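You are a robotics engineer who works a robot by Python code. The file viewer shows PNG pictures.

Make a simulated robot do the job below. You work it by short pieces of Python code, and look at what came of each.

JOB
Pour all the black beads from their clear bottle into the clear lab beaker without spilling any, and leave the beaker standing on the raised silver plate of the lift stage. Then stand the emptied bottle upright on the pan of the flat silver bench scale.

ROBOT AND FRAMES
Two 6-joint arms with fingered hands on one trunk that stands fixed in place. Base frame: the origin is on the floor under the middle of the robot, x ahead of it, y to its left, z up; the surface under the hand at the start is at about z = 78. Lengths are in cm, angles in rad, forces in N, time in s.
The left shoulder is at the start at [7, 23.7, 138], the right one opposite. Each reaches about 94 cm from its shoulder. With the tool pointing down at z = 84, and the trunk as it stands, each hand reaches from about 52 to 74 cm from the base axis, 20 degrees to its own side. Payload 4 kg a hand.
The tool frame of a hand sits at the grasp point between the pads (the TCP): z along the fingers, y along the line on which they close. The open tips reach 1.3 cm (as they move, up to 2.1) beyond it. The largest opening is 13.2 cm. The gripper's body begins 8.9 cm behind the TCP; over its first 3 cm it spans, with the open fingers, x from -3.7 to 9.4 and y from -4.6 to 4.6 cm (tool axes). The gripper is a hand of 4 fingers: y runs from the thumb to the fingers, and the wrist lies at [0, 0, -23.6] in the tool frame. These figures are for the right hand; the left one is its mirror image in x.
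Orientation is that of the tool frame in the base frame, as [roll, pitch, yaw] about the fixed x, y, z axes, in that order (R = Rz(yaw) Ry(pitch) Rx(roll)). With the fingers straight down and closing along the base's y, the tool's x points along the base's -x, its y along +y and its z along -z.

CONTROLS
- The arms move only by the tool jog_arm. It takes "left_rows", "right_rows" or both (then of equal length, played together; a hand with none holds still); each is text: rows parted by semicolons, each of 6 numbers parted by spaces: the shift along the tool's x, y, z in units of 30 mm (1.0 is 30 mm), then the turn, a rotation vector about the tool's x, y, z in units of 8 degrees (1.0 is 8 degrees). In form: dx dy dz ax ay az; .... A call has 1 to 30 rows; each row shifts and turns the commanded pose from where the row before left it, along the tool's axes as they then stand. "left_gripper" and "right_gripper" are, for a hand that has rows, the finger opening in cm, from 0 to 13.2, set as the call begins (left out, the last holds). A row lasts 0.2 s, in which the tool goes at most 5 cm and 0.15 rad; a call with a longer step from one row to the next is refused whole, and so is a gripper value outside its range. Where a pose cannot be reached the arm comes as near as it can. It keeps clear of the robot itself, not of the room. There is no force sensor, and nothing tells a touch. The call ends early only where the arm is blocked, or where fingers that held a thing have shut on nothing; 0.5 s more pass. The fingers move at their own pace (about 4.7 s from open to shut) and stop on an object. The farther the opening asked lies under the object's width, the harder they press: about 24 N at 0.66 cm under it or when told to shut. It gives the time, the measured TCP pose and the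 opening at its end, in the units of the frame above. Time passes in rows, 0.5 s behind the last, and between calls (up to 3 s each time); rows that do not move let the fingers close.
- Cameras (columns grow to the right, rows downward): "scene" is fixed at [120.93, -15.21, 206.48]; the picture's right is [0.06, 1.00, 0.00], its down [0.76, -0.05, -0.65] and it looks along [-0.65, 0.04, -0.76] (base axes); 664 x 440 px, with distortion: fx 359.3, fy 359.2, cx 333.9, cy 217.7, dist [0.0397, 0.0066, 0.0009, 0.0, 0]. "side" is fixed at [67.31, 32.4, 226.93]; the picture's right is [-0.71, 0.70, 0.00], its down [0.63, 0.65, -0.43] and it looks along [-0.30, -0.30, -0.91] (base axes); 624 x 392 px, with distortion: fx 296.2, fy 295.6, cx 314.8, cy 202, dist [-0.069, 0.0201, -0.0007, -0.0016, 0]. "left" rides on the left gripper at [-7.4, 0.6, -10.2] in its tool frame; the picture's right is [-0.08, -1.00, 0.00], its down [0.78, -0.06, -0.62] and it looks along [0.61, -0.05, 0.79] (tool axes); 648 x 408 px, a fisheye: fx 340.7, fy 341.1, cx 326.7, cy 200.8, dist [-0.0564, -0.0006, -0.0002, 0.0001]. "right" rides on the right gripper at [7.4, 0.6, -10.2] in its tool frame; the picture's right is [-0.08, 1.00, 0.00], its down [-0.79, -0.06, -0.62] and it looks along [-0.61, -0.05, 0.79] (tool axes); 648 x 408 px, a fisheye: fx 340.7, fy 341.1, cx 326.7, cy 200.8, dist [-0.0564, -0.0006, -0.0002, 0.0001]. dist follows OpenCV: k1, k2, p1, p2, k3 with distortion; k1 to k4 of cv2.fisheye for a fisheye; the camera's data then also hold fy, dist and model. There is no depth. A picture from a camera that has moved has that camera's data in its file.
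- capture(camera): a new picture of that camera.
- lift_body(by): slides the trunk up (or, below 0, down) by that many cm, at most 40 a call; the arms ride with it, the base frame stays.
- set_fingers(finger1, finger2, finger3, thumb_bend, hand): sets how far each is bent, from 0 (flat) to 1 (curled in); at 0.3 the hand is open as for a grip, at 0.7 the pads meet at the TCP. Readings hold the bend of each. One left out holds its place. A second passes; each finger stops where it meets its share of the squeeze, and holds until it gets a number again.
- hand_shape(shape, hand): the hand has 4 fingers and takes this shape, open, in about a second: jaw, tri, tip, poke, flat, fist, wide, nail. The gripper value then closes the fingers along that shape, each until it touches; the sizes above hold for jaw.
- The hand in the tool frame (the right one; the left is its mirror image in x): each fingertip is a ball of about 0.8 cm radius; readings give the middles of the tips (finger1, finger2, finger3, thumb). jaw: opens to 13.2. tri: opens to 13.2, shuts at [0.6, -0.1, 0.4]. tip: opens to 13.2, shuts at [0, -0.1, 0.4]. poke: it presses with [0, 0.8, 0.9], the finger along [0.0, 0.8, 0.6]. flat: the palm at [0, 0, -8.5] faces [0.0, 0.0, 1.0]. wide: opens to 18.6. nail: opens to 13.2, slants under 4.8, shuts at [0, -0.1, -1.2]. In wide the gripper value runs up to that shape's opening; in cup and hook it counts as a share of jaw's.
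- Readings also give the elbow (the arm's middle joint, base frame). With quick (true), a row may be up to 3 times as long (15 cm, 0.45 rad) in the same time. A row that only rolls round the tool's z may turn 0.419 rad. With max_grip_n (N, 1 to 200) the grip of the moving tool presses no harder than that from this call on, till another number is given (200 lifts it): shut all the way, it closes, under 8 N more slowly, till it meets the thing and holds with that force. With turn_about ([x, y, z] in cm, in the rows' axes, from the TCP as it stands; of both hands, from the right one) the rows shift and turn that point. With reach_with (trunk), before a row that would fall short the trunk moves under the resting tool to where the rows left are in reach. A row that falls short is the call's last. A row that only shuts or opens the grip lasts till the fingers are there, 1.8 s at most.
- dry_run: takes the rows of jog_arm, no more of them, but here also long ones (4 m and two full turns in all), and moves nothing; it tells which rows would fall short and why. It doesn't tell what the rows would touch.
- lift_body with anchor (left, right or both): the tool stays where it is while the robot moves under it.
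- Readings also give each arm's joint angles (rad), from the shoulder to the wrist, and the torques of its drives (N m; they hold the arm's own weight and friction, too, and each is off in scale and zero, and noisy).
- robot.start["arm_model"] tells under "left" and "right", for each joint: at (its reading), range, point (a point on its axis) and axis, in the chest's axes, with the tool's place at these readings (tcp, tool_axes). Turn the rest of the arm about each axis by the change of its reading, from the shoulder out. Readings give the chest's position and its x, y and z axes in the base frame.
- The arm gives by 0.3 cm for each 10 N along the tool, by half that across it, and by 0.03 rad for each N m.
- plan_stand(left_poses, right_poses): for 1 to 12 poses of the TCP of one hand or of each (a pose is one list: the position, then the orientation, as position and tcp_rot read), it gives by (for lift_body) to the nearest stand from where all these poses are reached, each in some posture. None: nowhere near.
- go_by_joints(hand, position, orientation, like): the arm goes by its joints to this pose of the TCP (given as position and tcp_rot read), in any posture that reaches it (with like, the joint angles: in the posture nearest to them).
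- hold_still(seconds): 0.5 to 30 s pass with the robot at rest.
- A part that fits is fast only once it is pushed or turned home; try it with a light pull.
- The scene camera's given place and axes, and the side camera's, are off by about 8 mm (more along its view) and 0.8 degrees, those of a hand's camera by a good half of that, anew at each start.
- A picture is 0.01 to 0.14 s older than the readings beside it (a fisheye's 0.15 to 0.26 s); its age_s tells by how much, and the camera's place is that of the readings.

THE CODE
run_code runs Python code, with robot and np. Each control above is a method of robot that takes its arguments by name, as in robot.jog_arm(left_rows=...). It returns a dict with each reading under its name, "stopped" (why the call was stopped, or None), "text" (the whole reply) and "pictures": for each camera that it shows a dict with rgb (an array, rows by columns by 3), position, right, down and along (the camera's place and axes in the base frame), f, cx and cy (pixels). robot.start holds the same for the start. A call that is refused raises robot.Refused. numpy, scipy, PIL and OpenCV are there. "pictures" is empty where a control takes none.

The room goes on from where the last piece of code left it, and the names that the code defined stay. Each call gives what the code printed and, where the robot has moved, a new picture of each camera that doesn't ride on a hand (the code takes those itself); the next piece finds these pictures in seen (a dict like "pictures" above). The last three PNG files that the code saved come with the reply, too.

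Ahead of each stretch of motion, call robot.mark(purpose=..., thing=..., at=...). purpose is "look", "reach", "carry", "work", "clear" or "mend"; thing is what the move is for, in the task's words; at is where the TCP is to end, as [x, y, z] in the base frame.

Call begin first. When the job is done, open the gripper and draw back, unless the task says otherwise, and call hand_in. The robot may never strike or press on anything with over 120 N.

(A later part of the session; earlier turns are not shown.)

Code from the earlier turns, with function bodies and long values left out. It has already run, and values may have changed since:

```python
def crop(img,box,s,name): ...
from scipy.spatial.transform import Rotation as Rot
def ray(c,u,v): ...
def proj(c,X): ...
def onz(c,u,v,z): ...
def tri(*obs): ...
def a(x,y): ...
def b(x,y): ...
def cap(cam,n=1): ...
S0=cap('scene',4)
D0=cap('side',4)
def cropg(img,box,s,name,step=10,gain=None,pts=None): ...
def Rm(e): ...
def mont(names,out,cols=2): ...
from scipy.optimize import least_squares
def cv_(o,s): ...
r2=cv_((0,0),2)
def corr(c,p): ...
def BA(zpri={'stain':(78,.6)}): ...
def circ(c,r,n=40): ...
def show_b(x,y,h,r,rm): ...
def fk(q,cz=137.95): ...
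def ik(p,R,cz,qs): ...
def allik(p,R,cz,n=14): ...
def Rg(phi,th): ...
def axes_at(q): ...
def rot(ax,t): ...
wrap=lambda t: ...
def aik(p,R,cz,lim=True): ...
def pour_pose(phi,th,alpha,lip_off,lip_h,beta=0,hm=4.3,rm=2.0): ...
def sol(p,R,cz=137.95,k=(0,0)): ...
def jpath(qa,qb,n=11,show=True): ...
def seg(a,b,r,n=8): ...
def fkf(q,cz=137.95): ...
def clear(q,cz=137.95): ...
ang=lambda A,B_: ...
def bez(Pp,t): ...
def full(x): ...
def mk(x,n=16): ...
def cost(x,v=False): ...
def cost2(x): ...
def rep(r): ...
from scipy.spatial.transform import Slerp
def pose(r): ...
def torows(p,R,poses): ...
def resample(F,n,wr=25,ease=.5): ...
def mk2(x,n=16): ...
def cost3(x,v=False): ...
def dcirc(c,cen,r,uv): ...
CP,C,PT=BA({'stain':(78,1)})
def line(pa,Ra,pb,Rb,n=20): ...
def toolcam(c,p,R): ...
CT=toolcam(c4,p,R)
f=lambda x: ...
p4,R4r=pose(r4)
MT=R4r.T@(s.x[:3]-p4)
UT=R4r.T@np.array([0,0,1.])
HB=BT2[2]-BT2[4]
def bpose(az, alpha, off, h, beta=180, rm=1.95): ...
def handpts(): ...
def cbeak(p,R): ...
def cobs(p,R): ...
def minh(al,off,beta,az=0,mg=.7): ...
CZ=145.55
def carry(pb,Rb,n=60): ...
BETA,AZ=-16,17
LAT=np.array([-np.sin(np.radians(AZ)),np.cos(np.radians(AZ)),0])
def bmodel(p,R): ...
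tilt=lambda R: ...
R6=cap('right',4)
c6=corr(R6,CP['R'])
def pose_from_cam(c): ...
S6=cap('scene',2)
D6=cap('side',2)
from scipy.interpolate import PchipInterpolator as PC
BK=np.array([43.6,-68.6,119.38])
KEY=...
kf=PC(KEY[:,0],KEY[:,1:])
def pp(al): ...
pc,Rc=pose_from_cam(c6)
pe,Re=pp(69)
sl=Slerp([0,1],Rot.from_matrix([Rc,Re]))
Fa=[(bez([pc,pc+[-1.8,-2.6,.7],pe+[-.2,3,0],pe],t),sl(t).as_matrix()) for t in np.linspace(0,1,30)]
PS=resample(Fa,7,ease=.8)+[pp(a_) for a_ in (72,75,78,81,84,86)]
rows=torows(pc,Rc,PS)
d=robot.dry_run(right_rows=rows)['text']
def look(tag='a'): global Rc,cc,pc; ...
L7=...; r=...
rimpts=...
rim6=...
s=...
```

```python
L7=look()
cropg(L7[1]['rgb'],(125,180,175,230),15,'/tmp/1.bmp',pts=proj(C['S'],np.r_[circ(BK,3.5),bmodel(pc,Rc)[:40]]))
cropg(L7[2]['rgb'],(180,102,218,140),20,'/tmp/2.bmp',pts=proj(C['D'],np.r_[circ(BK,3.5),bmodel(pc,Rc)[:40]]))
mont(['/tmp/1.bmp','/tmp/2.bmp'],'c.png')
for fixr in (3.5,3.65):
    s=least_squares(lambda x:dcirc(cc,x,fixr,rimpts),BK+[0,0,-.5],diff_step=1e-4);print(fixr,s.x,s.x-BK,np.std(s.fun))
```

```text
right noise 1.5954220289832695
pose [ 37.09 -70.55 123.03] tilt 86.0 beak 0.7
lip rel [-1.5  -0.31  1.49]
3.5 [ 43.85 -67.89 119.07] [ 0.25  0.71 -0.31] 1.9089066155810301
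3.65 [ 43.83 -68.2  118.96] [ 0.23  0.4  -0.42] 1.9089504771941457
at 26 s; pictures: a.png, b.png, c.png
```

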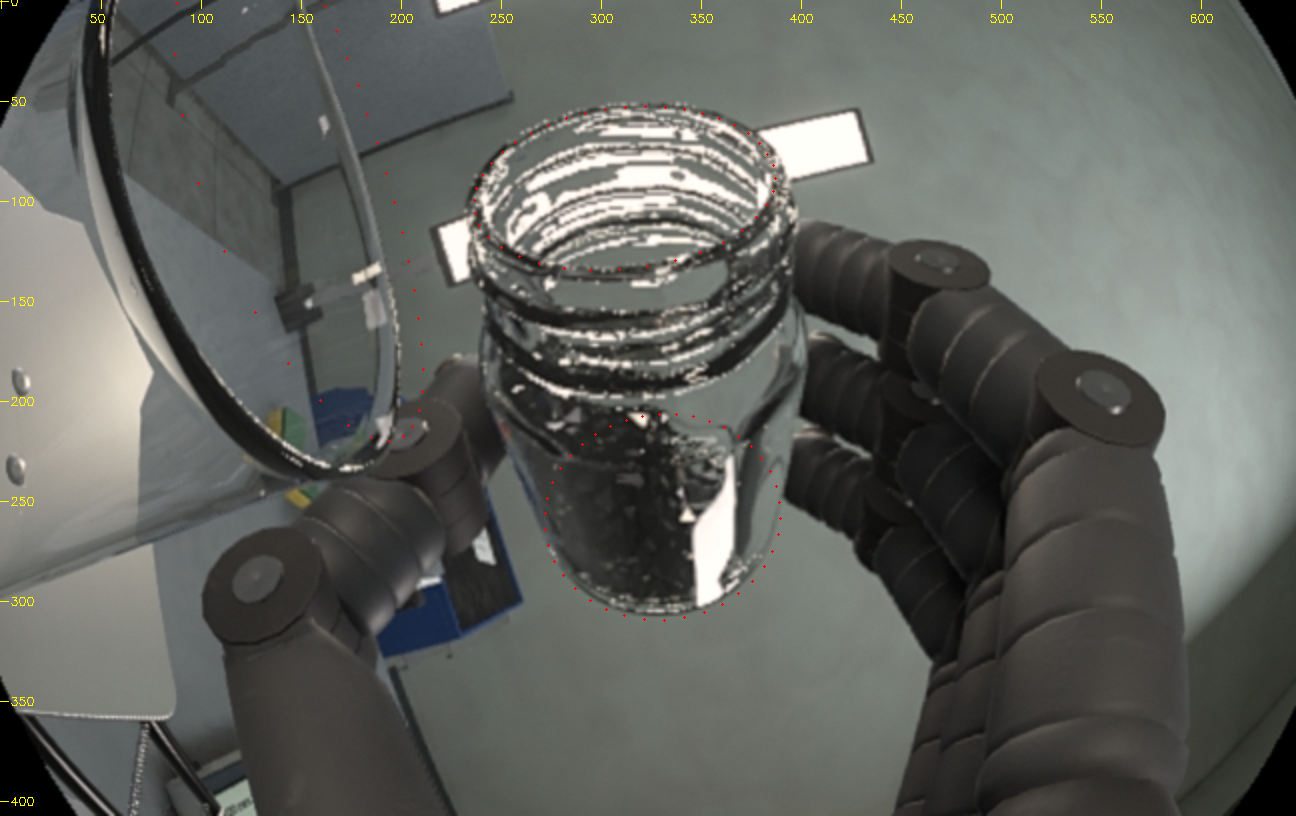

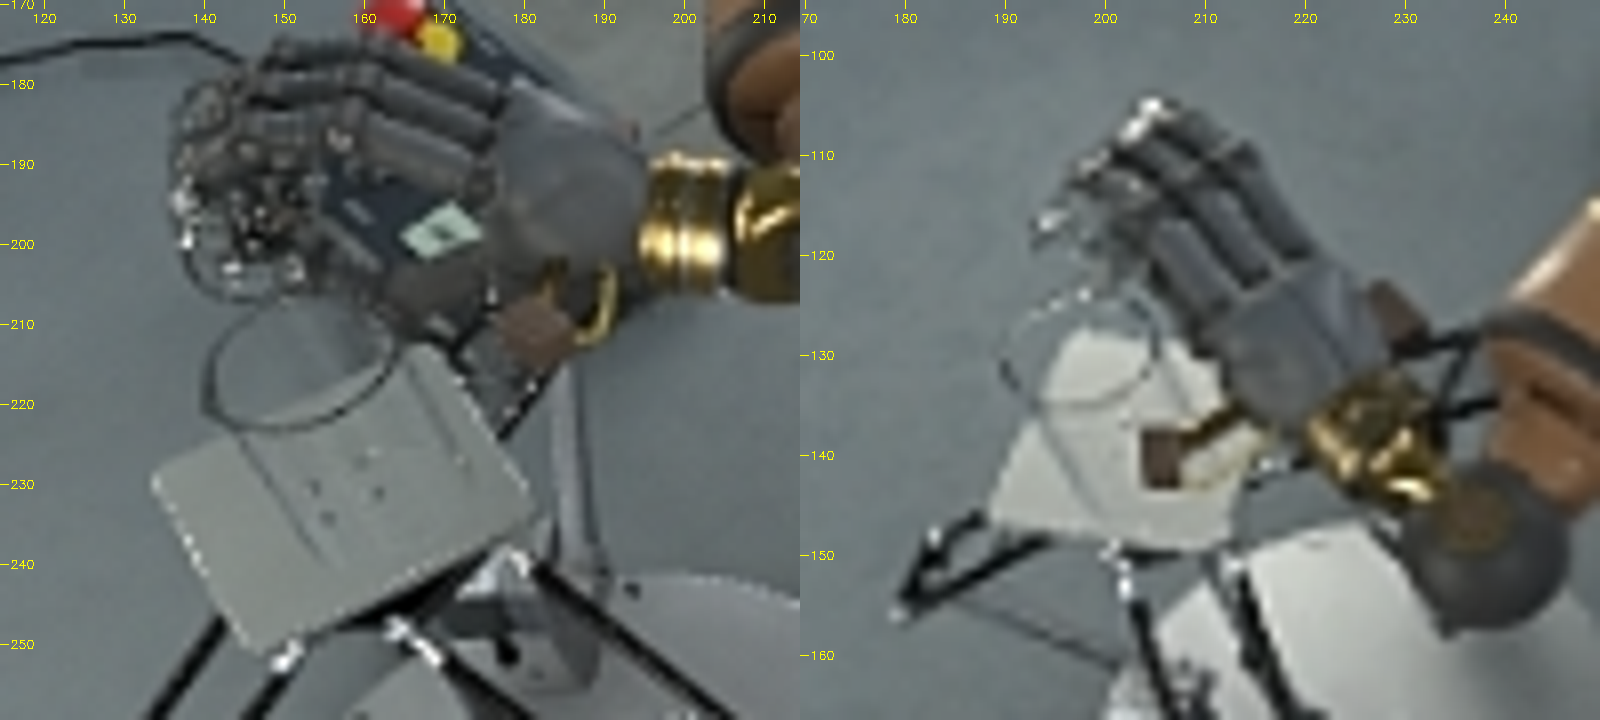

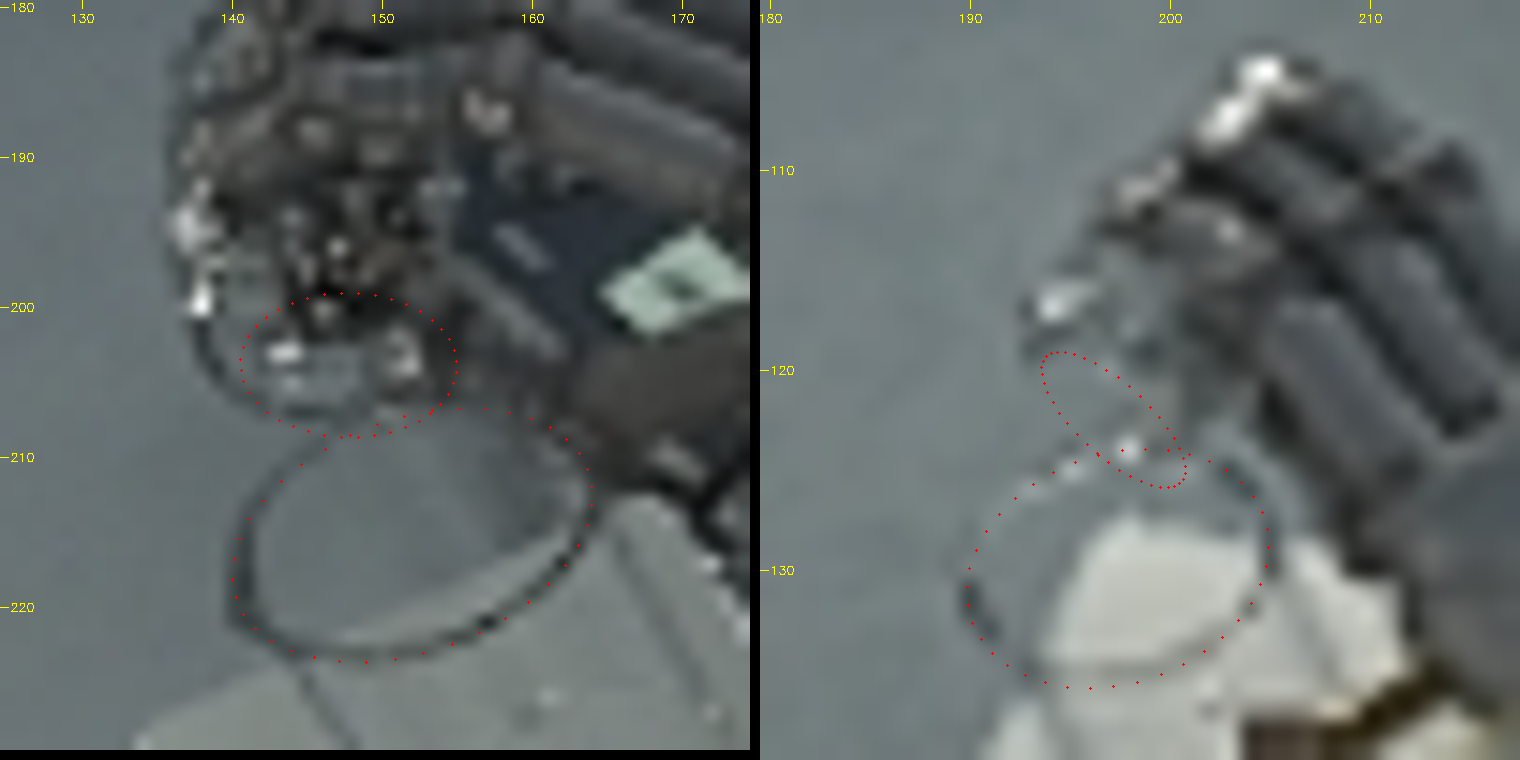

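```python
BK=np.array([43.85,-68.0,119.05])
KEY=np.array([(69,-3.6,2.9,1.5),(75,-2.7,2.45,.5),(82,-1.95,2.05,.05),(90,-1.5,1.6,0),(105,-1.35,1.05,0),(120,-1.3,.55,0),(140,-1.3,.2,0),(155,-1.5,.2,0)])
kf=PC(KEY[:,0],KEY[:,1:])
e0=pc-pp(86)[0];print(e0,cbeak(pc,Rc))
als=np.linspace(86,128,29)[1:]
PS=[(pp(a_)[0]+e0*max(0,1-(i+1)/5),pp(a_)[1]) for i,a_ in enumerate(als)]
print([round(float(cbeak(*x)),1) for x in PS])
rows=torows(pc,Rc,PS)
d=robot.dry_run(right_rows=rows)['text'];print(d)
if d.startswith('every row') and min(cbeak(*x) for x in PS)>.6:
    r=robot.jog_arm(right_rows=rows);rep(r);L8=look()
```

```text
[-0.12 -0.52 -0.01] 1.0946170103400572
[1.1, 1.0, 1.0, 1.0, 1.0, 1.0, 1.0, 1.0, 1.0, 1.0, 1.0, 1.0, 1.0, 1.0, 1.0, 1.0, 1.0, 1.0, 1.0, 1.0, 1.0, 1.0, 1.0, 1.1, 1.1, 1.1, 1.1, 1.1]
rows 28 max step 0.22 cm 0.027 rad
every row is in reach
right fingertips at the last pose, as now bent (base frame): [[43.5, -68.8, 125.6], [41.7, -68.7, 127.0], [39.7, -68.8, 128.2], [38.5, -71.3, 122.1]]
t 31.6 stopped None p [40.29, -69.43, 124.77] rot [1.136, 0.579, 0.017] w 4.46 q [-0.408, 0.99, 0.0, 1.857, 2.128, 1.637, -1.962] chest [-0.01, 0.09, 145.53]
right noise 1.6058452223315915
pose [ 40.31 -69.21 124.72] tilt 127.8 beak 1.3
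lip rel [-1.18 -0.4   0.55]
at 32 s; pictures: scene, side, a.png, b.png
```

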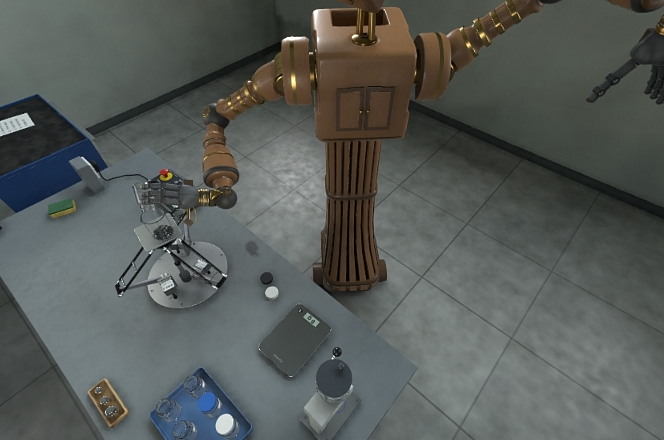

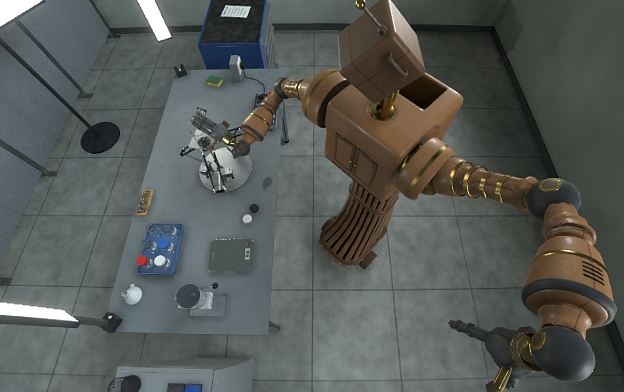

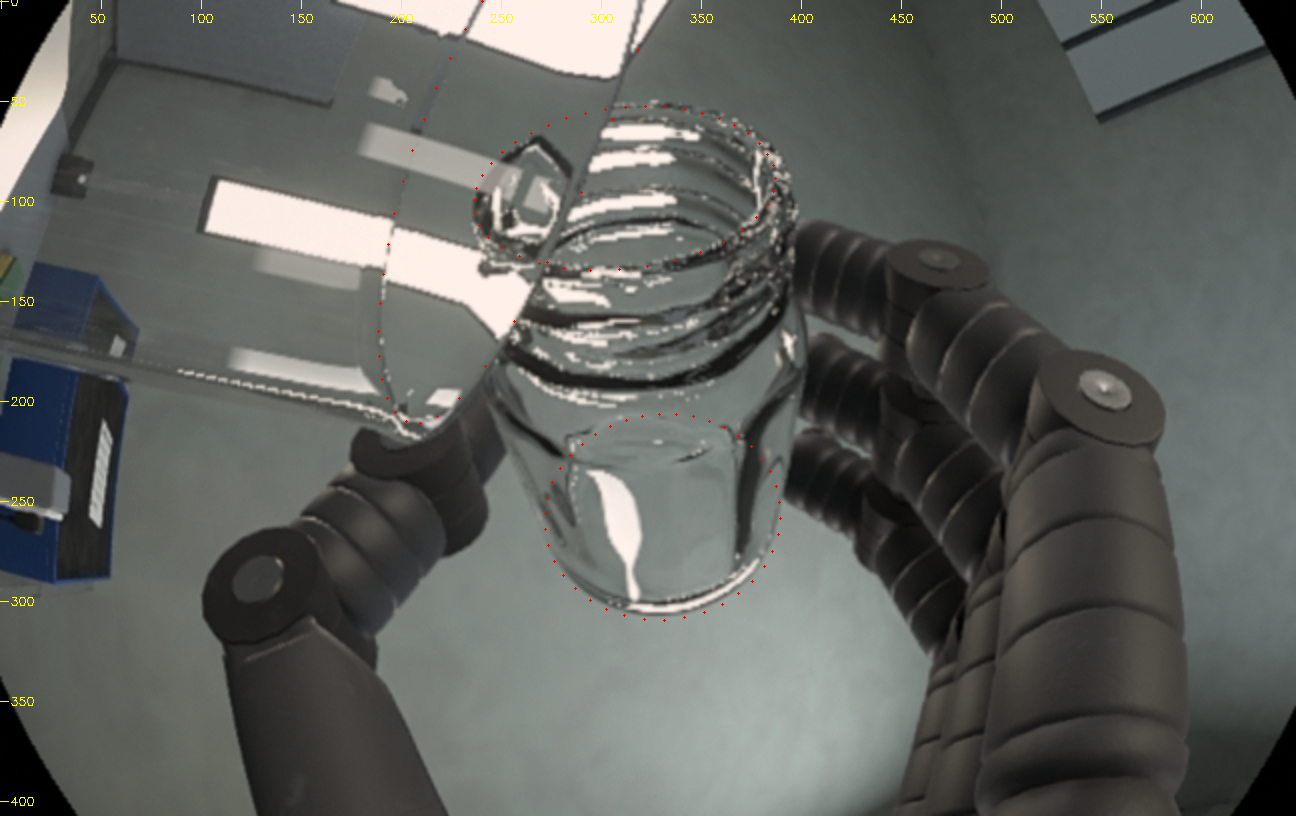

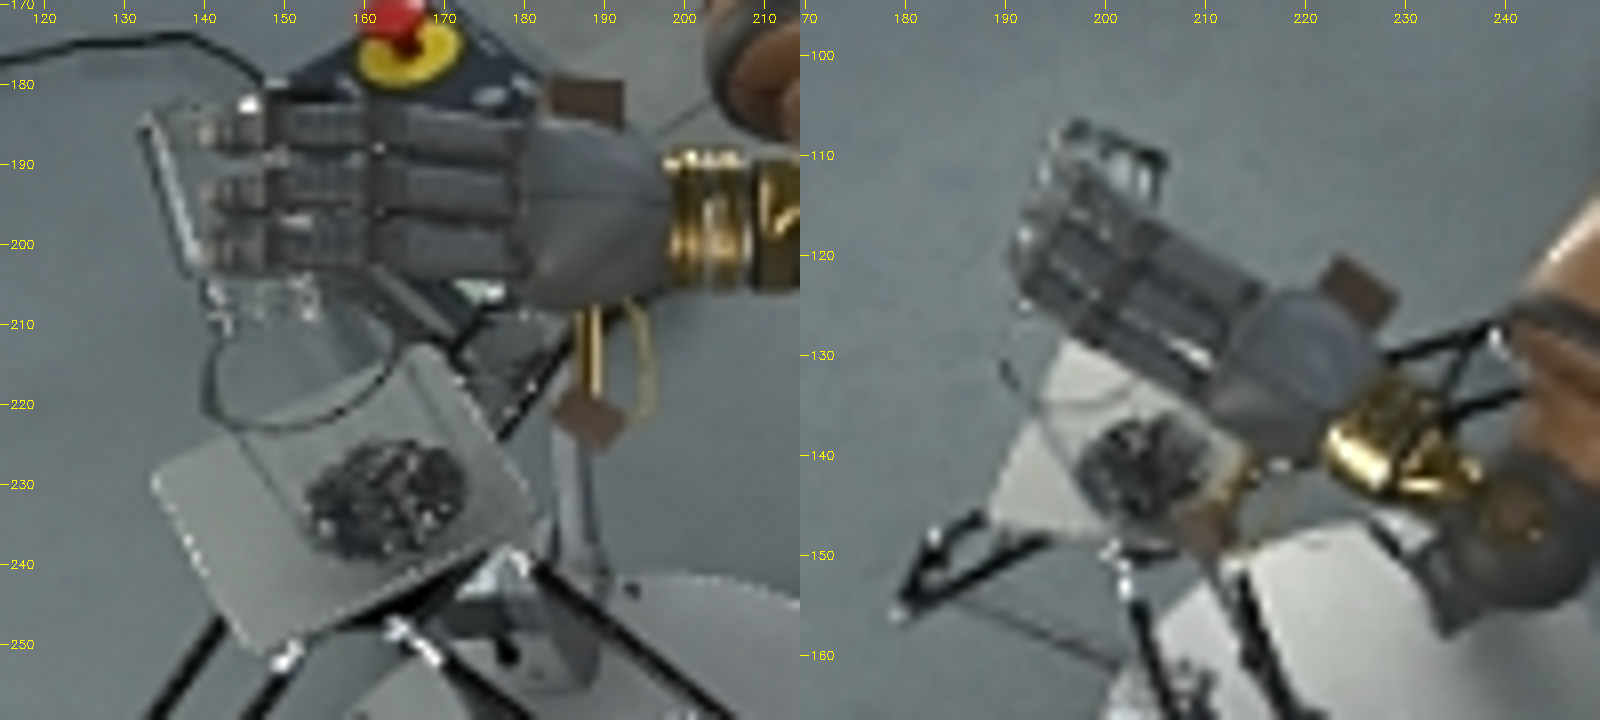

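```python
dn=Rc.T@np.array([0,0,-1.]);dn-=UT*(dn@UT);dn/=np.linalg.norm(dn)
X=pc+np.array([MT-z*UT+rr*dn for z,rr in [(0,1.6),(1,1.6),(1.6,1.6),(2.1,1.85),(2.6,2.1),(3.2,2.1),(4,2.1),(6,2.1)]])@Rc.T
cropg(L8[0]['rgb'],(200,50,340,260),6,'a.png',gain=1,pts=proj(cc,X))
def diffimg(A,B_,box,s,name):
    A=A.astype(float);B_=B_.astype(float);g=np.median(A)/np.median(B_)
    cropg(np.clip(128+3*(B_*g-A),0,255).astype(np.uint8),box,s,name,step=20)
diffimg(S0['rgb'],L8[1]['rgb'],(0,130,440,440),3,'b.png')
diffimg(D0['rgb'],L8[2]['rgb'],(90,50,330,350),4,'c.png')
```

```text
at 32 s; pictures: a.png, b.png, c.png
```

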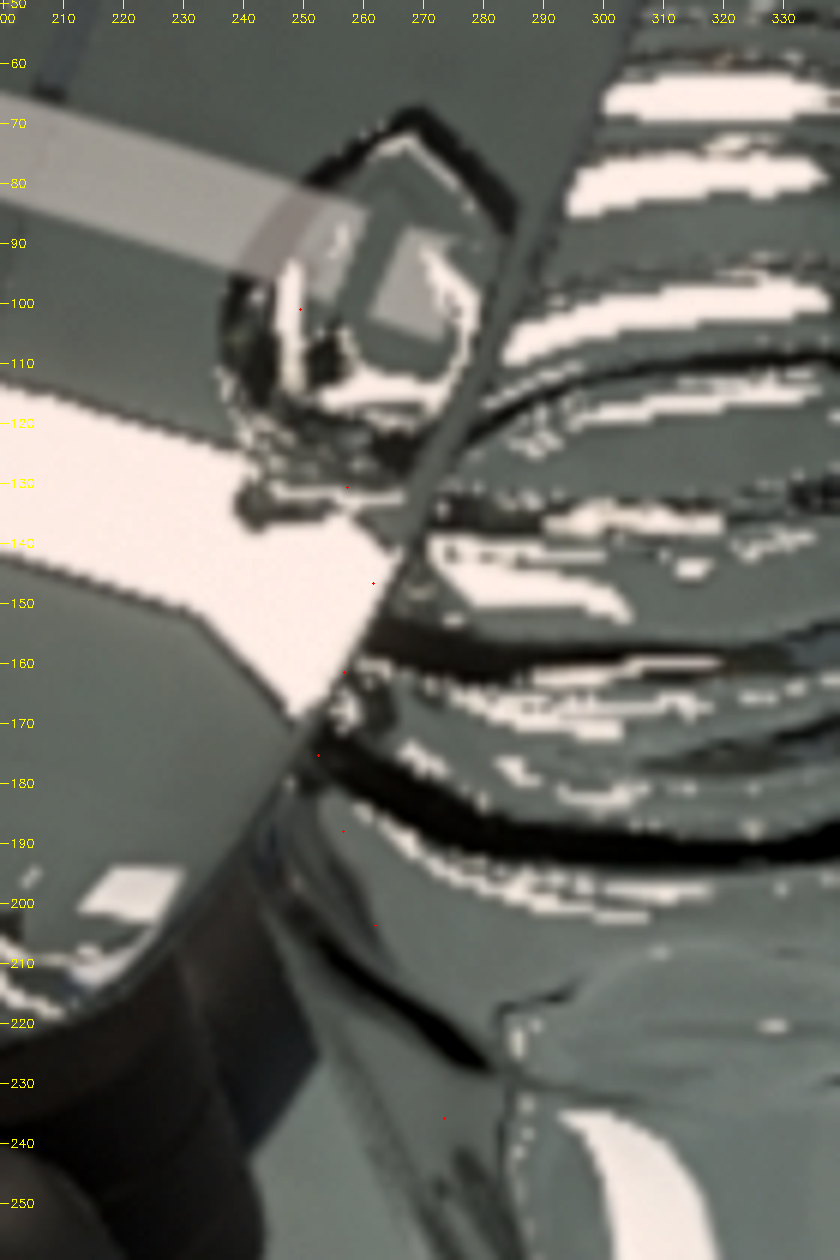

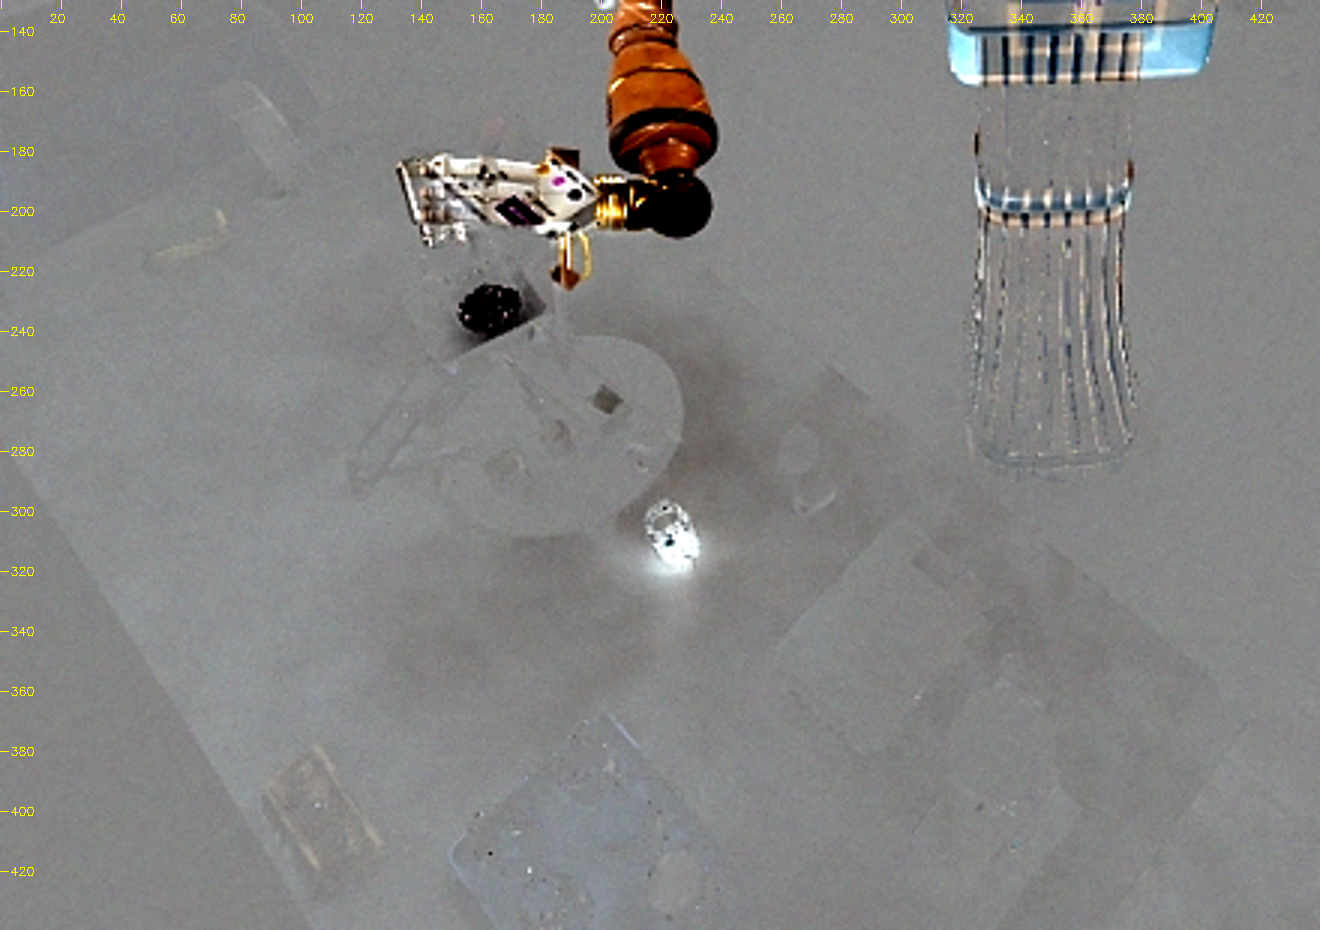

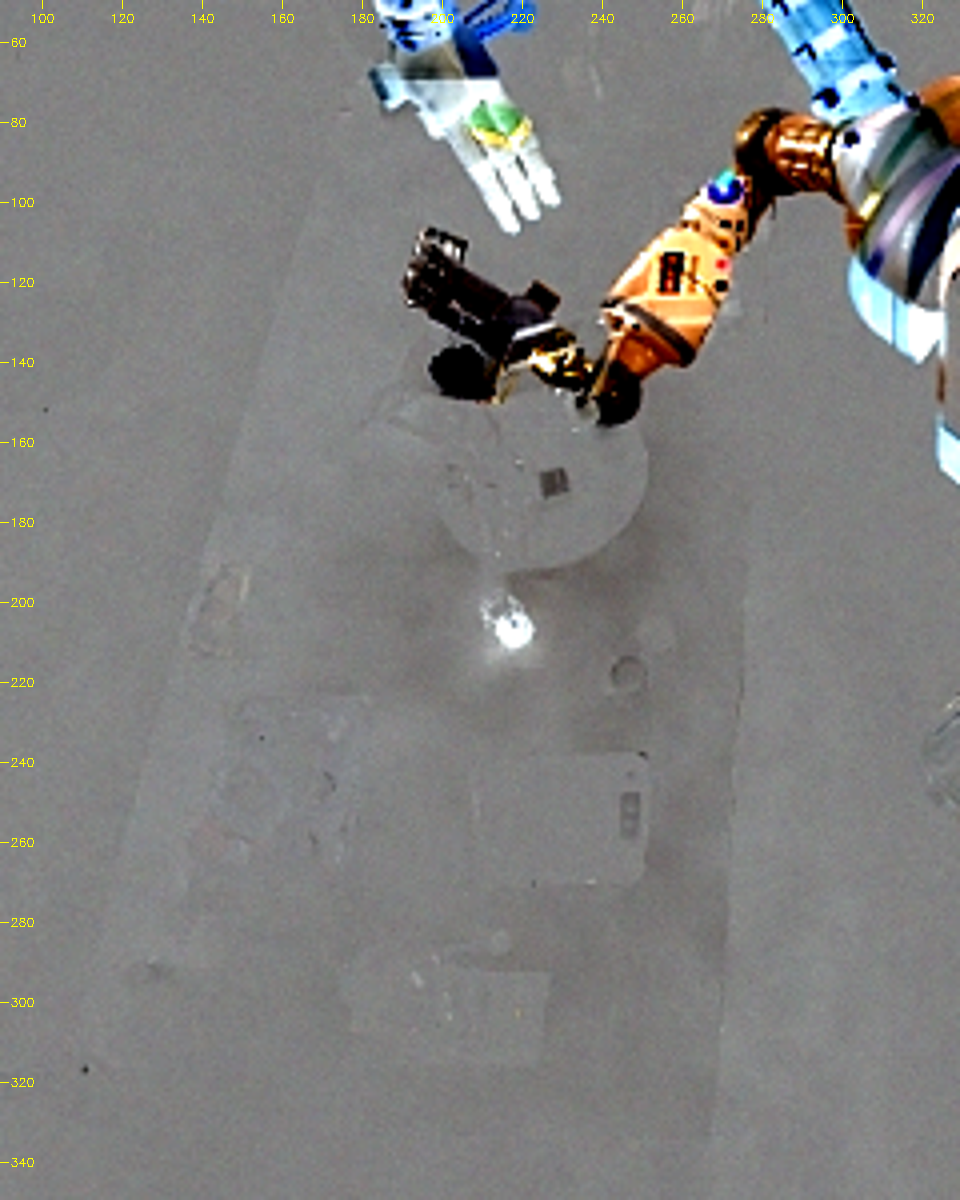

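```python
Sn=cap('scene',4);Dn=cap('side',4)
nm=[]
for i,(A,B_,u,v) in enumerate([(D0,Dn,110,317),(D0,Dn,101,152),(D0,Dn,155,234),(S0,Sn,163,414)]):
    for j,I in enumerate((A,B_)):
        cropg(I['rgb'],(u-10,v-10,u+11,v+11),18,f'/tmp/x{j}{i}.bmp',step=5)
mont([f'/tmp/x{j}{i}.bmp' for j in (0,1) for i in range(4)],'a.png',4)
```

```text
scene noise 1.14046253842008
side noise 1.1380948202948469
at 32 s; pictures: a.png
```

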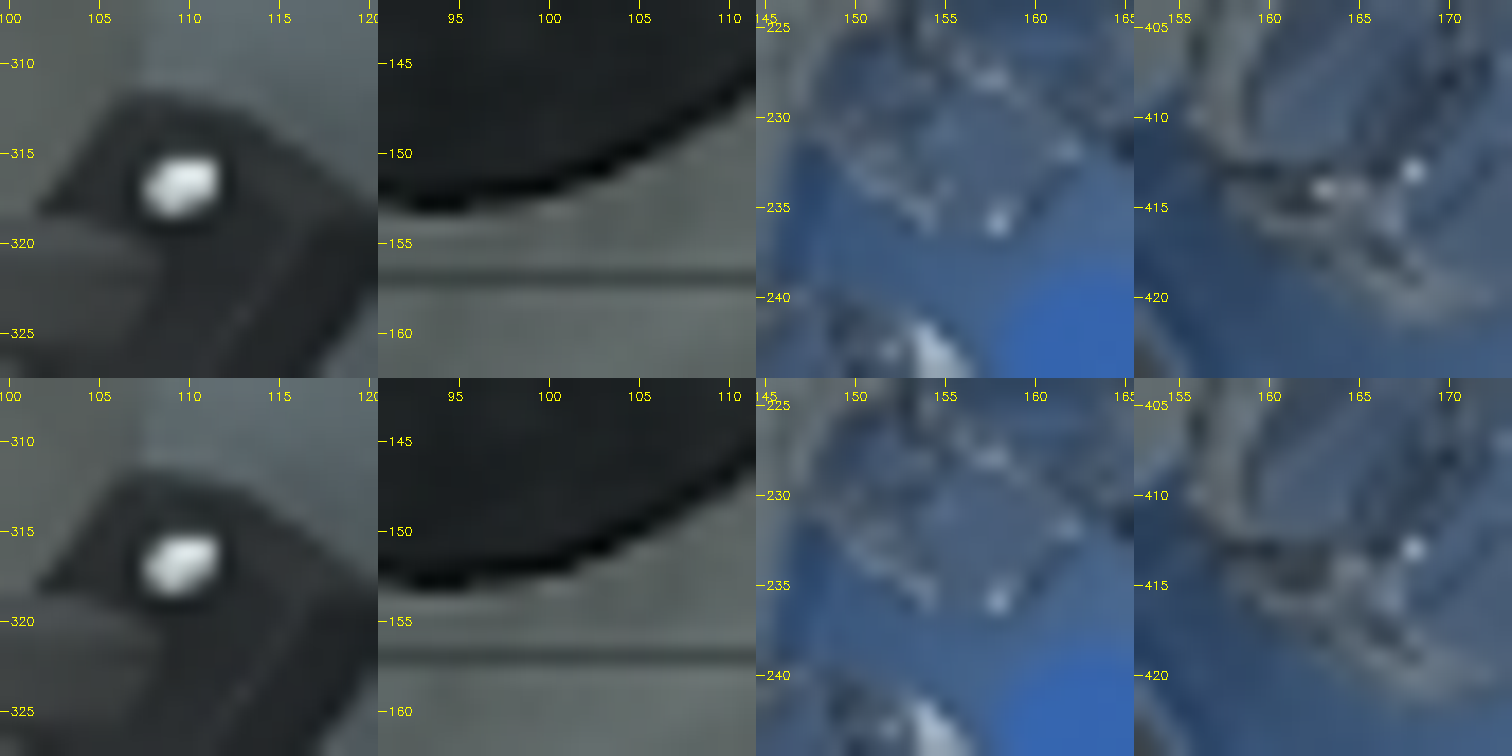

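```python
RP=rot(np.array([0,0,1.]),np.radians(26))@R4r
BOT=MT-HB*UT
SC=np.array([70.0,-27.0,80.25])
pset=SC-RP@BOT;print(pset,np.degrees(np.arctan2(RP[1,2],RP[0,2])),sol(pset,RP,CZ-15))
pend=pset+[0,0,16.3]
def away(n=100):
    sl=Slerp([0,1],Rot.from_matrix([Rc,RP]))
    sm=lambda t:np.interp(t,[0,.1,.2,.75,.88,1],[0,.05,.17,.92,.99,1])
    return [(bez([pc,pc+[-1,5,9],pend+[-13,-11,17],pend],t),sl(sm(t)).as_matrix()) for t in np.linspace(0,1,n)]
FA=away();print(min(cbeak(*x) for x in FA))
PS=resample(FA,27)
for p,R in PS: print(p,'tilt %.0f'%tilt(R),sol(p,R,CZ),'beak %.1f obs %.1f'%(cbeak(p,R),cobs(p,R)),fkf(sol(p,R,CZ)[0],CZ)[2])
rows=torows(pc,Rc,PS)
d=robot.dry_run(right_rows=rows)['text'];print(d)
```

```text
[ 69.64 -27.46  83.75] -56.15195318311661 (array([ 0.45, -0.25,  0.  ,  0.85,  1.49,  1.11,  0.16]), 0.15, -0.25)
1.3206149037988277
[ 40.28 -68.64 125.53] tilt 126 (array([-0.41,  1.  ,  0.  ,  1.9 ,  2.15,  1.67, -1.96]), 0.34, 0.84) beak 2.0 obs 6.2 [  2.3  -53.9  126.66]
[ 40.52 -67.21 126.63] tilt 122 (array([-0.38,  1.  ,  0.  ,  1.95,  2.16,  1.7 , -1.96]), 0.31, 0.84) beak 2.3 obs 8.2 [  2.66 -53.74 126.33]
[ 40.96 -65.86 127.09] tilt 115 (array([-0.33,  0.95,  0.  ,  1.99,  2.17,  1.71, -1.92]), 0.3, 0.81) beak 2.3 obs 8.5 [  3.18 -52.85 124.9 ]
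[ 41.56 -64.39 127.24] tilt 108 (array([-0.28,  0.88,  0.  ,  2.03,  2.16,  1.7 , -1.9 ]), 0.31, 0.77) beak 2.5 obs 8.6 [  3.85 -51.38 122.86]
[ 42.25 -62.91 127.16] tilt 101 (array([-0.22,  0.81,  0.  ,  2.05,  2.14,  1.68, -1.87]), 0.32, 0.72) beak 3.0 obs 9.0 [  4.68 -49.54 120.7 ]
[ 43.03 -61.4  126.91] tilt 95 (array([-0.17,  0.72,  0.  ,  2.06,  2.12,  1.66, -1.84]), 0.34, 0.66) beak 3.7 obs 9.3 [  5.66 -47.4  118.57]
[ 43.89 -59.82 126.5 ] tilt 88 (array([-0.12,  0.64,  0.  ,  2.07,  2.1 ,  1.64, -1.81]), 0.37, 0.59) beak 4.4 obs 10.1 [  6.74 -44.96 116.58]
[ 44.82 -58.2  125.95] tilt 82 (array([-0.08,  0.55,  0.  ,  2.08,  2.07,  1.61, -1.77]), 0.4, 0.52) beak 5.2 obs 11.1 [  7.86 -42.34 114.84]
[ 45.82 -56.55 125.28] tilt 75 (array([-0.04,  0.46,  0.  ,  2.08,  2.04,  1.58, -1.72]), 0.43, 0.44) beak 5.8 obs 11.7 [  8.95 -39.62 113.39]
[ 46.87 -54.88 124.51] tilt 69 (array([-0.01,  0.38,  0.  ,  2.07,  2.01,  1.55, -1.66]), 0.44, 0.37) beak 6.9 obs 11.7 [  9.95 -36.87 112.24]
[ 47.96 -53.2  123.64] tilt 63 (array([ 0.02,  0.3 ,  0.  ,  2.06,  1.99,  1.51, -1.59]), 0.45, 0.29) beak 8.4 obs 11.8 [ 10.84 -34.17 111.38]
[ 49.09 -51.52 122.69] tilt 57 (array([ 0.04,  0.22,  0.  ,  2.04,  1.96,  1.48, -1.52]), 0.47, 0.22) beak 10.1 obs 12.4 [ 11.59 -31.58 110.78]
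[ 50.25 -49.83 121.67] tilt 52 (array([ 0.06,  0.15,  0.  ,  2.02,  1.94,  1.44, -1.44]), 0.49, 0.15) beak 11.9 obs 13.2 [ 12.21 -29.15 110.4 ]
[ 51.44 -48.16 120.57] tilt 46 (array([ 0.07,  0.09,  0.  ,  2.  ,  1.92,  1.4 , -1.35]), 0.49, 0.09) beak 14.0 obs 14.3 [ 12.7  -26.89 110.2 ]
[ 52.65 -46.49 119.42] tilt 40 (array([ 0.08,  0.03,  0.  ,  1.97,  1.91,  1.36, -1.25]), 0.43, 0.03) beak 16.1 obs 15.5 [ 13.09 -24.84 110.13]
[ 53.88 -44.85 118.2 ] tilt 35 (array([ 0.09, -0.02,  0.  ,  1.94,  1.89,  1.32, -1.15]), 0.38, -0.02) beak 18.1 obs 16.9 [ 13.4  -23.01 110.17]
[ 55.13 -43.22 116.94] tilt 29 (array([ 0.1 , -0.06,  0.  ,  1.9 ,  1.87,  1.28, -1.04]), 0.34, -0.06) beak 20.0 obs 18.6 [ 13.65 -21.4  110.29]
[ 56.39 -41.62 115.63] tilt 23 (array([ 0.1 , -0.1 ,  0.  ,  1.86,  1.86,  1.24, -0.93]), 0.3, -0.1) beak 21.9 obs 20.1 [ 13.87 -20.   110.45]
[ 57.66 -40.04 114.28] tilt 18 (array([ 0.11, -0.14,  0.  ,  1.82,  1.84,  1.2 , -0.82]), 0.27, -0.14) beak 23.7 obs 20.8 [ 14.09 -18.81 110.64]
[ 58.94 -38.49 112.88] tilt 12 (array([ 0.12, -0.16,  0.  ,  1.77,  1.82,  1.15, -0.69]), 0.24, -0.16) beak 25.6 obs 21.2 [ 14.31 -17.82 110.83]
[ 60.49 -36.69 111.15] tilt 9 (array([ 0.14, -0.19,  0.  ,  1.69,  1.78,  1.12, -0.57]), 0.21, -0.19) beak 27.8 obs 21.4 [ 14.97 -16.74 111.18]
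[ 62.19 -34.78 109.21] tilt 6 (array([ 0.17, -0.22,  0.  ,  1.59,  1.73,  1.09, -0.45]), 0.18, -0.22) beak 30.1 obs 21.7 [ 16.   -15.81 111.63]
[ 63.89 -32.94 107.21] tilt 3 (array([ 0.21, -0.24,  0.  ,  1.47,  1.68,  1.07, -0.32]), 0.16, -0.24) beak 32.4 obs 19.1 [ 17.22 -15.17 112.13]
[ 65.66 -31.13 105.07] tilt 1 (array([ 0.26, -0.25,  0.  ,  1.34,  1.62,  1.07, -0.19]), 0.15, -0.25) beak 34.7 obs 16.1 [ 18.89 -14.73 112.81]
[ 67.51 -29.35 102.78] tilt 1 (array([ 0.33, -0.26,  0.  ,  1.16,  1.56,  1.08, -0.06]), 0.14, -0.26) beak 37.1 obs 13.0 [ 21.18 -14.47 113.8 ]
[ 68.89 -28.1  101.01] tilt 0 (array([ 0.39, -0.26,  0.  ,  1.01,  1.52,  1.1 ,  0.04]), 0.14, -0.26) beak 38.9 obs 10.8 [ 23.25 -14.41 114.82]
[ 69.64 -27.46 100.05] tilt 0 (array([ 0.44, -0.26,  0.  ,  0.91,  1.5 ,  1.11,  0.11]), 0.14, -0.26) beak 39.8 obs 9.7 [ 24.54 -14.42 115.53]
rows 27 max step 3.44 cm 0.124 rad
right hand would fall short: row 21, 22, 23, 24, 25, 26, 27 (row 21: the arm would meet the robot's body; short by 2.2 cm and 0.052 rad; the last pose is in reach with the trunk moved by -60.0 cm; with reach_with the robot looks for a place from which the rows are in reach)
right fingertips at the last pose, as now bent (base frame): [[67.9, -30.0, 102.0], [67.5, -29.6, 99.8], [67.1, -29.2, 97.6], [72.6, -25.9, 99.8]]
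at 32 s; pictures: scene, side
```

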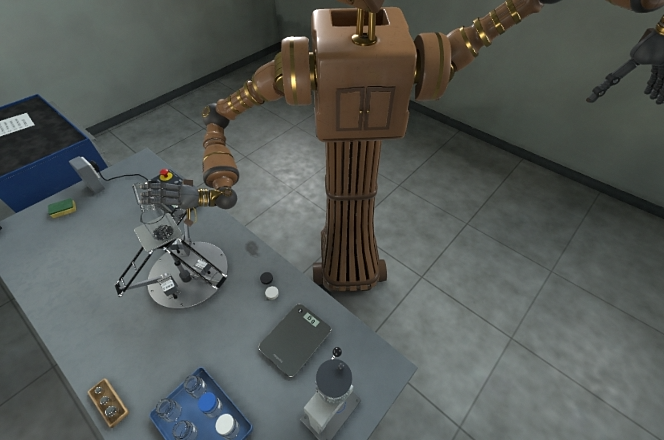

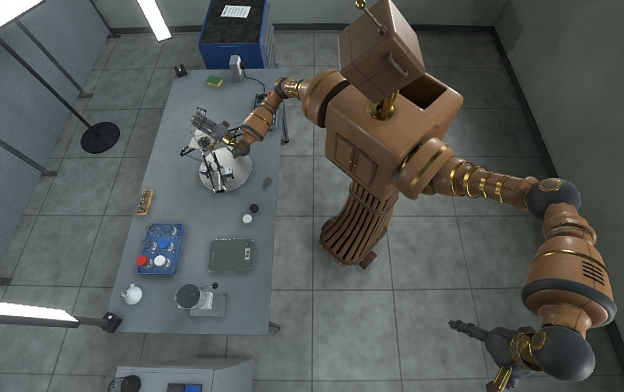

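```python
RP=rot(np.array([0,0,1.]),np.radians(55))@R4r
SC=np.array([71.4,-27.3,80.25])
pset=SC-RP@BOT;print(pset,np.degrees(np.arctan2(RP[1,2],RP[0,2])),sol(pset,RP,CZ-11),'button in tool',RP.T@(PT['btn']-pset))
pend=pset+[0,0,12.5]
def away(n=100):
    sl=Slerp([0,1],Rot.from_matrix([Rc,RP]))
    sm=lambda t:np.interp(t,[0,.1,.2,.75,.88,1],[0,.04,.15,.9,.98,1])
    return [(bez([pc,pc+[-1,5,10],pend+[-14,-12,19],pend],t),sl(sm(t)).as_matrix()) for t in np.linspace(0,1,n)]
FA=away();print(min(cbeak(*x) for x in FA))
PS=resample(FA,27)
for p,R in PS: print(p,'tilt %.0f'%tilt(R),sol(p,R,CZ),'beak %.1f obs %.1f'%(cbeak(p,R),cobs(p,R)))
rows=torows(pc,Rc,PS)
d=robot.dry_run(right_rows=rows)['text'];print(d)
Q=np.array([sol(*x,CZ)[0] for x in PS])
if d.startswith('every row') and min(cbeak(*x) for x in PS)>1.8 and np.abs(np.diff(Q,axis=0)).max()<.25:
    robot.mark(purpose='carry',thing='emptied bottle to the pan of the bench scale',at=pset.round(1).tolist())
    r=robot.jog_arm(right_rows=rows);rep(r);L9=look();c9=cc
    cropg(L9[0]['rgb'],(0,0,648,408),2,'a.png',step=50,pts=proj(cc,np.r_[bmodel(pc,Rc),circ(SC,2.6),[PT[n] for n in ('logo','btn','lcd','knob','white','blue','red')]]))
```

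```text
[ 71.3  -27.88  83.75] -27.151953183116614 (array([ 0.24, -0.11,  0.  ,  1.08,  1.52,  0.51,  0.07]), 0.29, -0.11) button in tool [ -6.04   2.92 -10.72]
1.3206149037988277
[ 40.28 -68.6  125.69] tilt 126 (array([-0.42,  1.02,  0.  ,  1.91,  2.17,  1.67, -1.96]), 0.33, 0.85) beak 2.2 obs 6.4
[ 40.59 -67.07 126.91] tilt 123 (array([-0.41,  1.04,  0.  ,  1.98,  2.21,  1.71, -1.96]), 0.29, 0.86) beak 2.6 obs 8.6
[ 41.11 -65.66 127.35] tilt 116 (array([-0.38,  1.04,  0.  ,  2.04,  2.28,  1.74, -1.92]), 0.27, 0.86) beak 2.7 obs 9.0
[ 41.83 -64.11 127.42] tilt 110 (array([-0.33,  1.  ,  0.  ,  2.09,  2.31,  1.73, -1.89]), 0.27, 0.84) beak 3.0 obs 9.2
[ 42.58 -62.68 127.23] tilt 103 (array([-0.29,  0.95,  0.  ,  2.13,  2.35,  1.73, -1.85]), 0.28, 0.81) beak 3.4 obs 9.7
[ 43.42 -61.18 126.85] tilt 96 (array([-0.25,  0.89,  0.  ,  2.17,  2.37,  1.71, -1.82]), 0.3, 0.78) beak 3.9 obs 10.0
[ 44.36 -59.63 126.29] tilt 90 (array([-0.21,  0.82,  0.  ,  2.19,  2.38,  1.68, -1.79]), 0.32, 0.73) beak 4.7 obs 10.7
[ 45.37 -58.04 125.59] tilt 84 (array([-0.17,  0.75,  0.  ,  2.21,  2.39,  1.65, -1.76]), 0.31, 0.68) beak 4.9 obs 11.3
[ 46.44 -56.43 124.75] tilt 77 (array([-0.14,  0.68,  0.  ,  2.21,  2.4 ,  1.62, -1.73]), 0.3, 0.63) beak 5.6 obs 11.3
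[ 47.56 -54.8  123.8 ] tilt 71 (array([-0.11,  0.6 ,  0.  ,  2.22,  2.4 ,  1.57, -1.69]), 0.3, 0.57) beak 6.9 obs 11.1
[ 48.73 -53.16 122.75] tilt 65 (array([-0.09,  0.53,  0.  ,  2.22,  2.41,  1.53, -1.64]), 0.3, 0.51) beak 8.4 obs 11.3
[ 49.93 -51.52 121.61] tilt 59 (array([-0.08,  0.47,  0.  ,  2.21,  2.41,  1.47, -1.59]), 0.31, 0.45) beak 10.1 obs 12.0
[ 51.16 -49.88 120.39] tilt 53 (array([-0.07,  0.4 ,  0.  ,  2.19,  2.41,  1.42, -1.53]), 0.32, 0.39) beak 12.0 obs 12.9
[ 52.41 -48.25 119.1 ] tilt 47 (array([-0.07,  0.34,  0.  ,  2.18,  2.42,  1.35, -1.47]), 0.34, 0.34) beak 13.6 obs 13.9
[ 53.69 -46.63 117.75] tilt 42 (array([-0.07,  0.29,  0.  ,  2.15,  2.42,  1.28, -1.4 ]), 0.36, 0.28) beak 15.1 obs 15.1
[ 54.99 -45.02 116.34] tilt 36 (array([-0.06,  0.24,  0.  ,  2.12,  2.42,  1.21, -1.33]), 0.39, 0.24) beak 16.9 obs 16.1
[ 56.3  -43.44 114.89] tilt 30 (array([-0.07,  0.19,  0.  ,  2.08,  2.42,  1.13, -1.25]), 0.43, 0.19) beak 18.7 obs 17.1
[ 57.63 -41.87 113.38] tilt 25 (array([-0.06,  0.16,  0.  ,  2.04,  2.42,  1.04, -1.16]), 0.44, 0.15) beak 20.5 obs 18.5
[ 58.96 -40.33 111.83] tilt 19 (array([-0.06,  0.12,  0.  ,  1.99,  2.41,  0.95, -1.07]), 0.45, 0.12) beak 22.3 obs 18.8
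[ 60.31 -38.81 110.25] tilt 14 (array([-0.06,  0.09,  0.  ,  1.94,  2.39,  0.86, -0.98]), 0.47, 0.09) beak 24.0 obs 18.9
[ 62.   -36.95 108.21] tilt 10 (array([-0.04,  0.04,  0.  ,  1.85,  2.33,  0.77, -0.89]), 0.44, 0.04) beak 26.2 obs 18.6
[ 63.72 -35.12 106.09] tilt 7 (array([-0.01, -0.01,  0.  ,  1.75,  2.25,  0.69, -0.79]), 0.4, -0.01) beak 28.5 obs 18.9
[ 65.45 -33.35 103.92] tilt 4 (array([ 0.03, -0.04,  0.  ,  1.64,  2.15,  0.61, -0.65]), 0.36, -0.04) beak 30.8 obs 19.3
[ 67.27 -31.56 101.6 ] tilt 2 (array([ 0.08, -0.07,  0.  ,  1.51,  2.01,  0.56, -0.49]), 0.33, -0.07) beak 33.2 obs 17.1
[ 69.14 -29.79  99.14] tilt 1 (array([ 0.14, -0.1 ,  0.  ,  1.35,  1.84,  0.53, -0.3 ]), 0.3, -0.1) beak 35.6 obs 14.4
[ 70.55 -28.53  97.27] tilt 0 (array([ 0.19, -0.11,  0.  ,  1.22,  1.69,  0.51, -0.13]), 0.29, -0.11) beak 37.4 obs 12.6
[ 71.3  -27.88  96.25] tilt 0 (array([ 0.22, -0.12,  0.  ,  1.15,  1.6 ,  0.51, -0.04]), 0.28, -0.12) beak 38.3 obs 11.7
rows 27 max step 3.56 cm 0.129 rad
every row is in reach
right fingertips at the last pose, as now bent (base frame): [[70.8, -30.8, 98.3], [70.2, -30.8, 96.0], [69.7, -30.5, 93.8], [72.9, -25.1, 96.0]]
t 37.9 stopped None p [70.98, -28.01, 96.25] rot [3.115, -1.329, -0.448] w 4.46 q [0.22, -0.117, 0.0, 1.155, 1.607, 0.515, -0.044] chest [0.01, 0.1, 145.53]
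right noise 2.5419461565440615
pose [ 70.97 -28.17  96.21] tilt 0.3 beak 37.9
lip rel [ 28.98  41.29 -17.75]
at 39 s; pictures: scene, side, b.png, a.png
```

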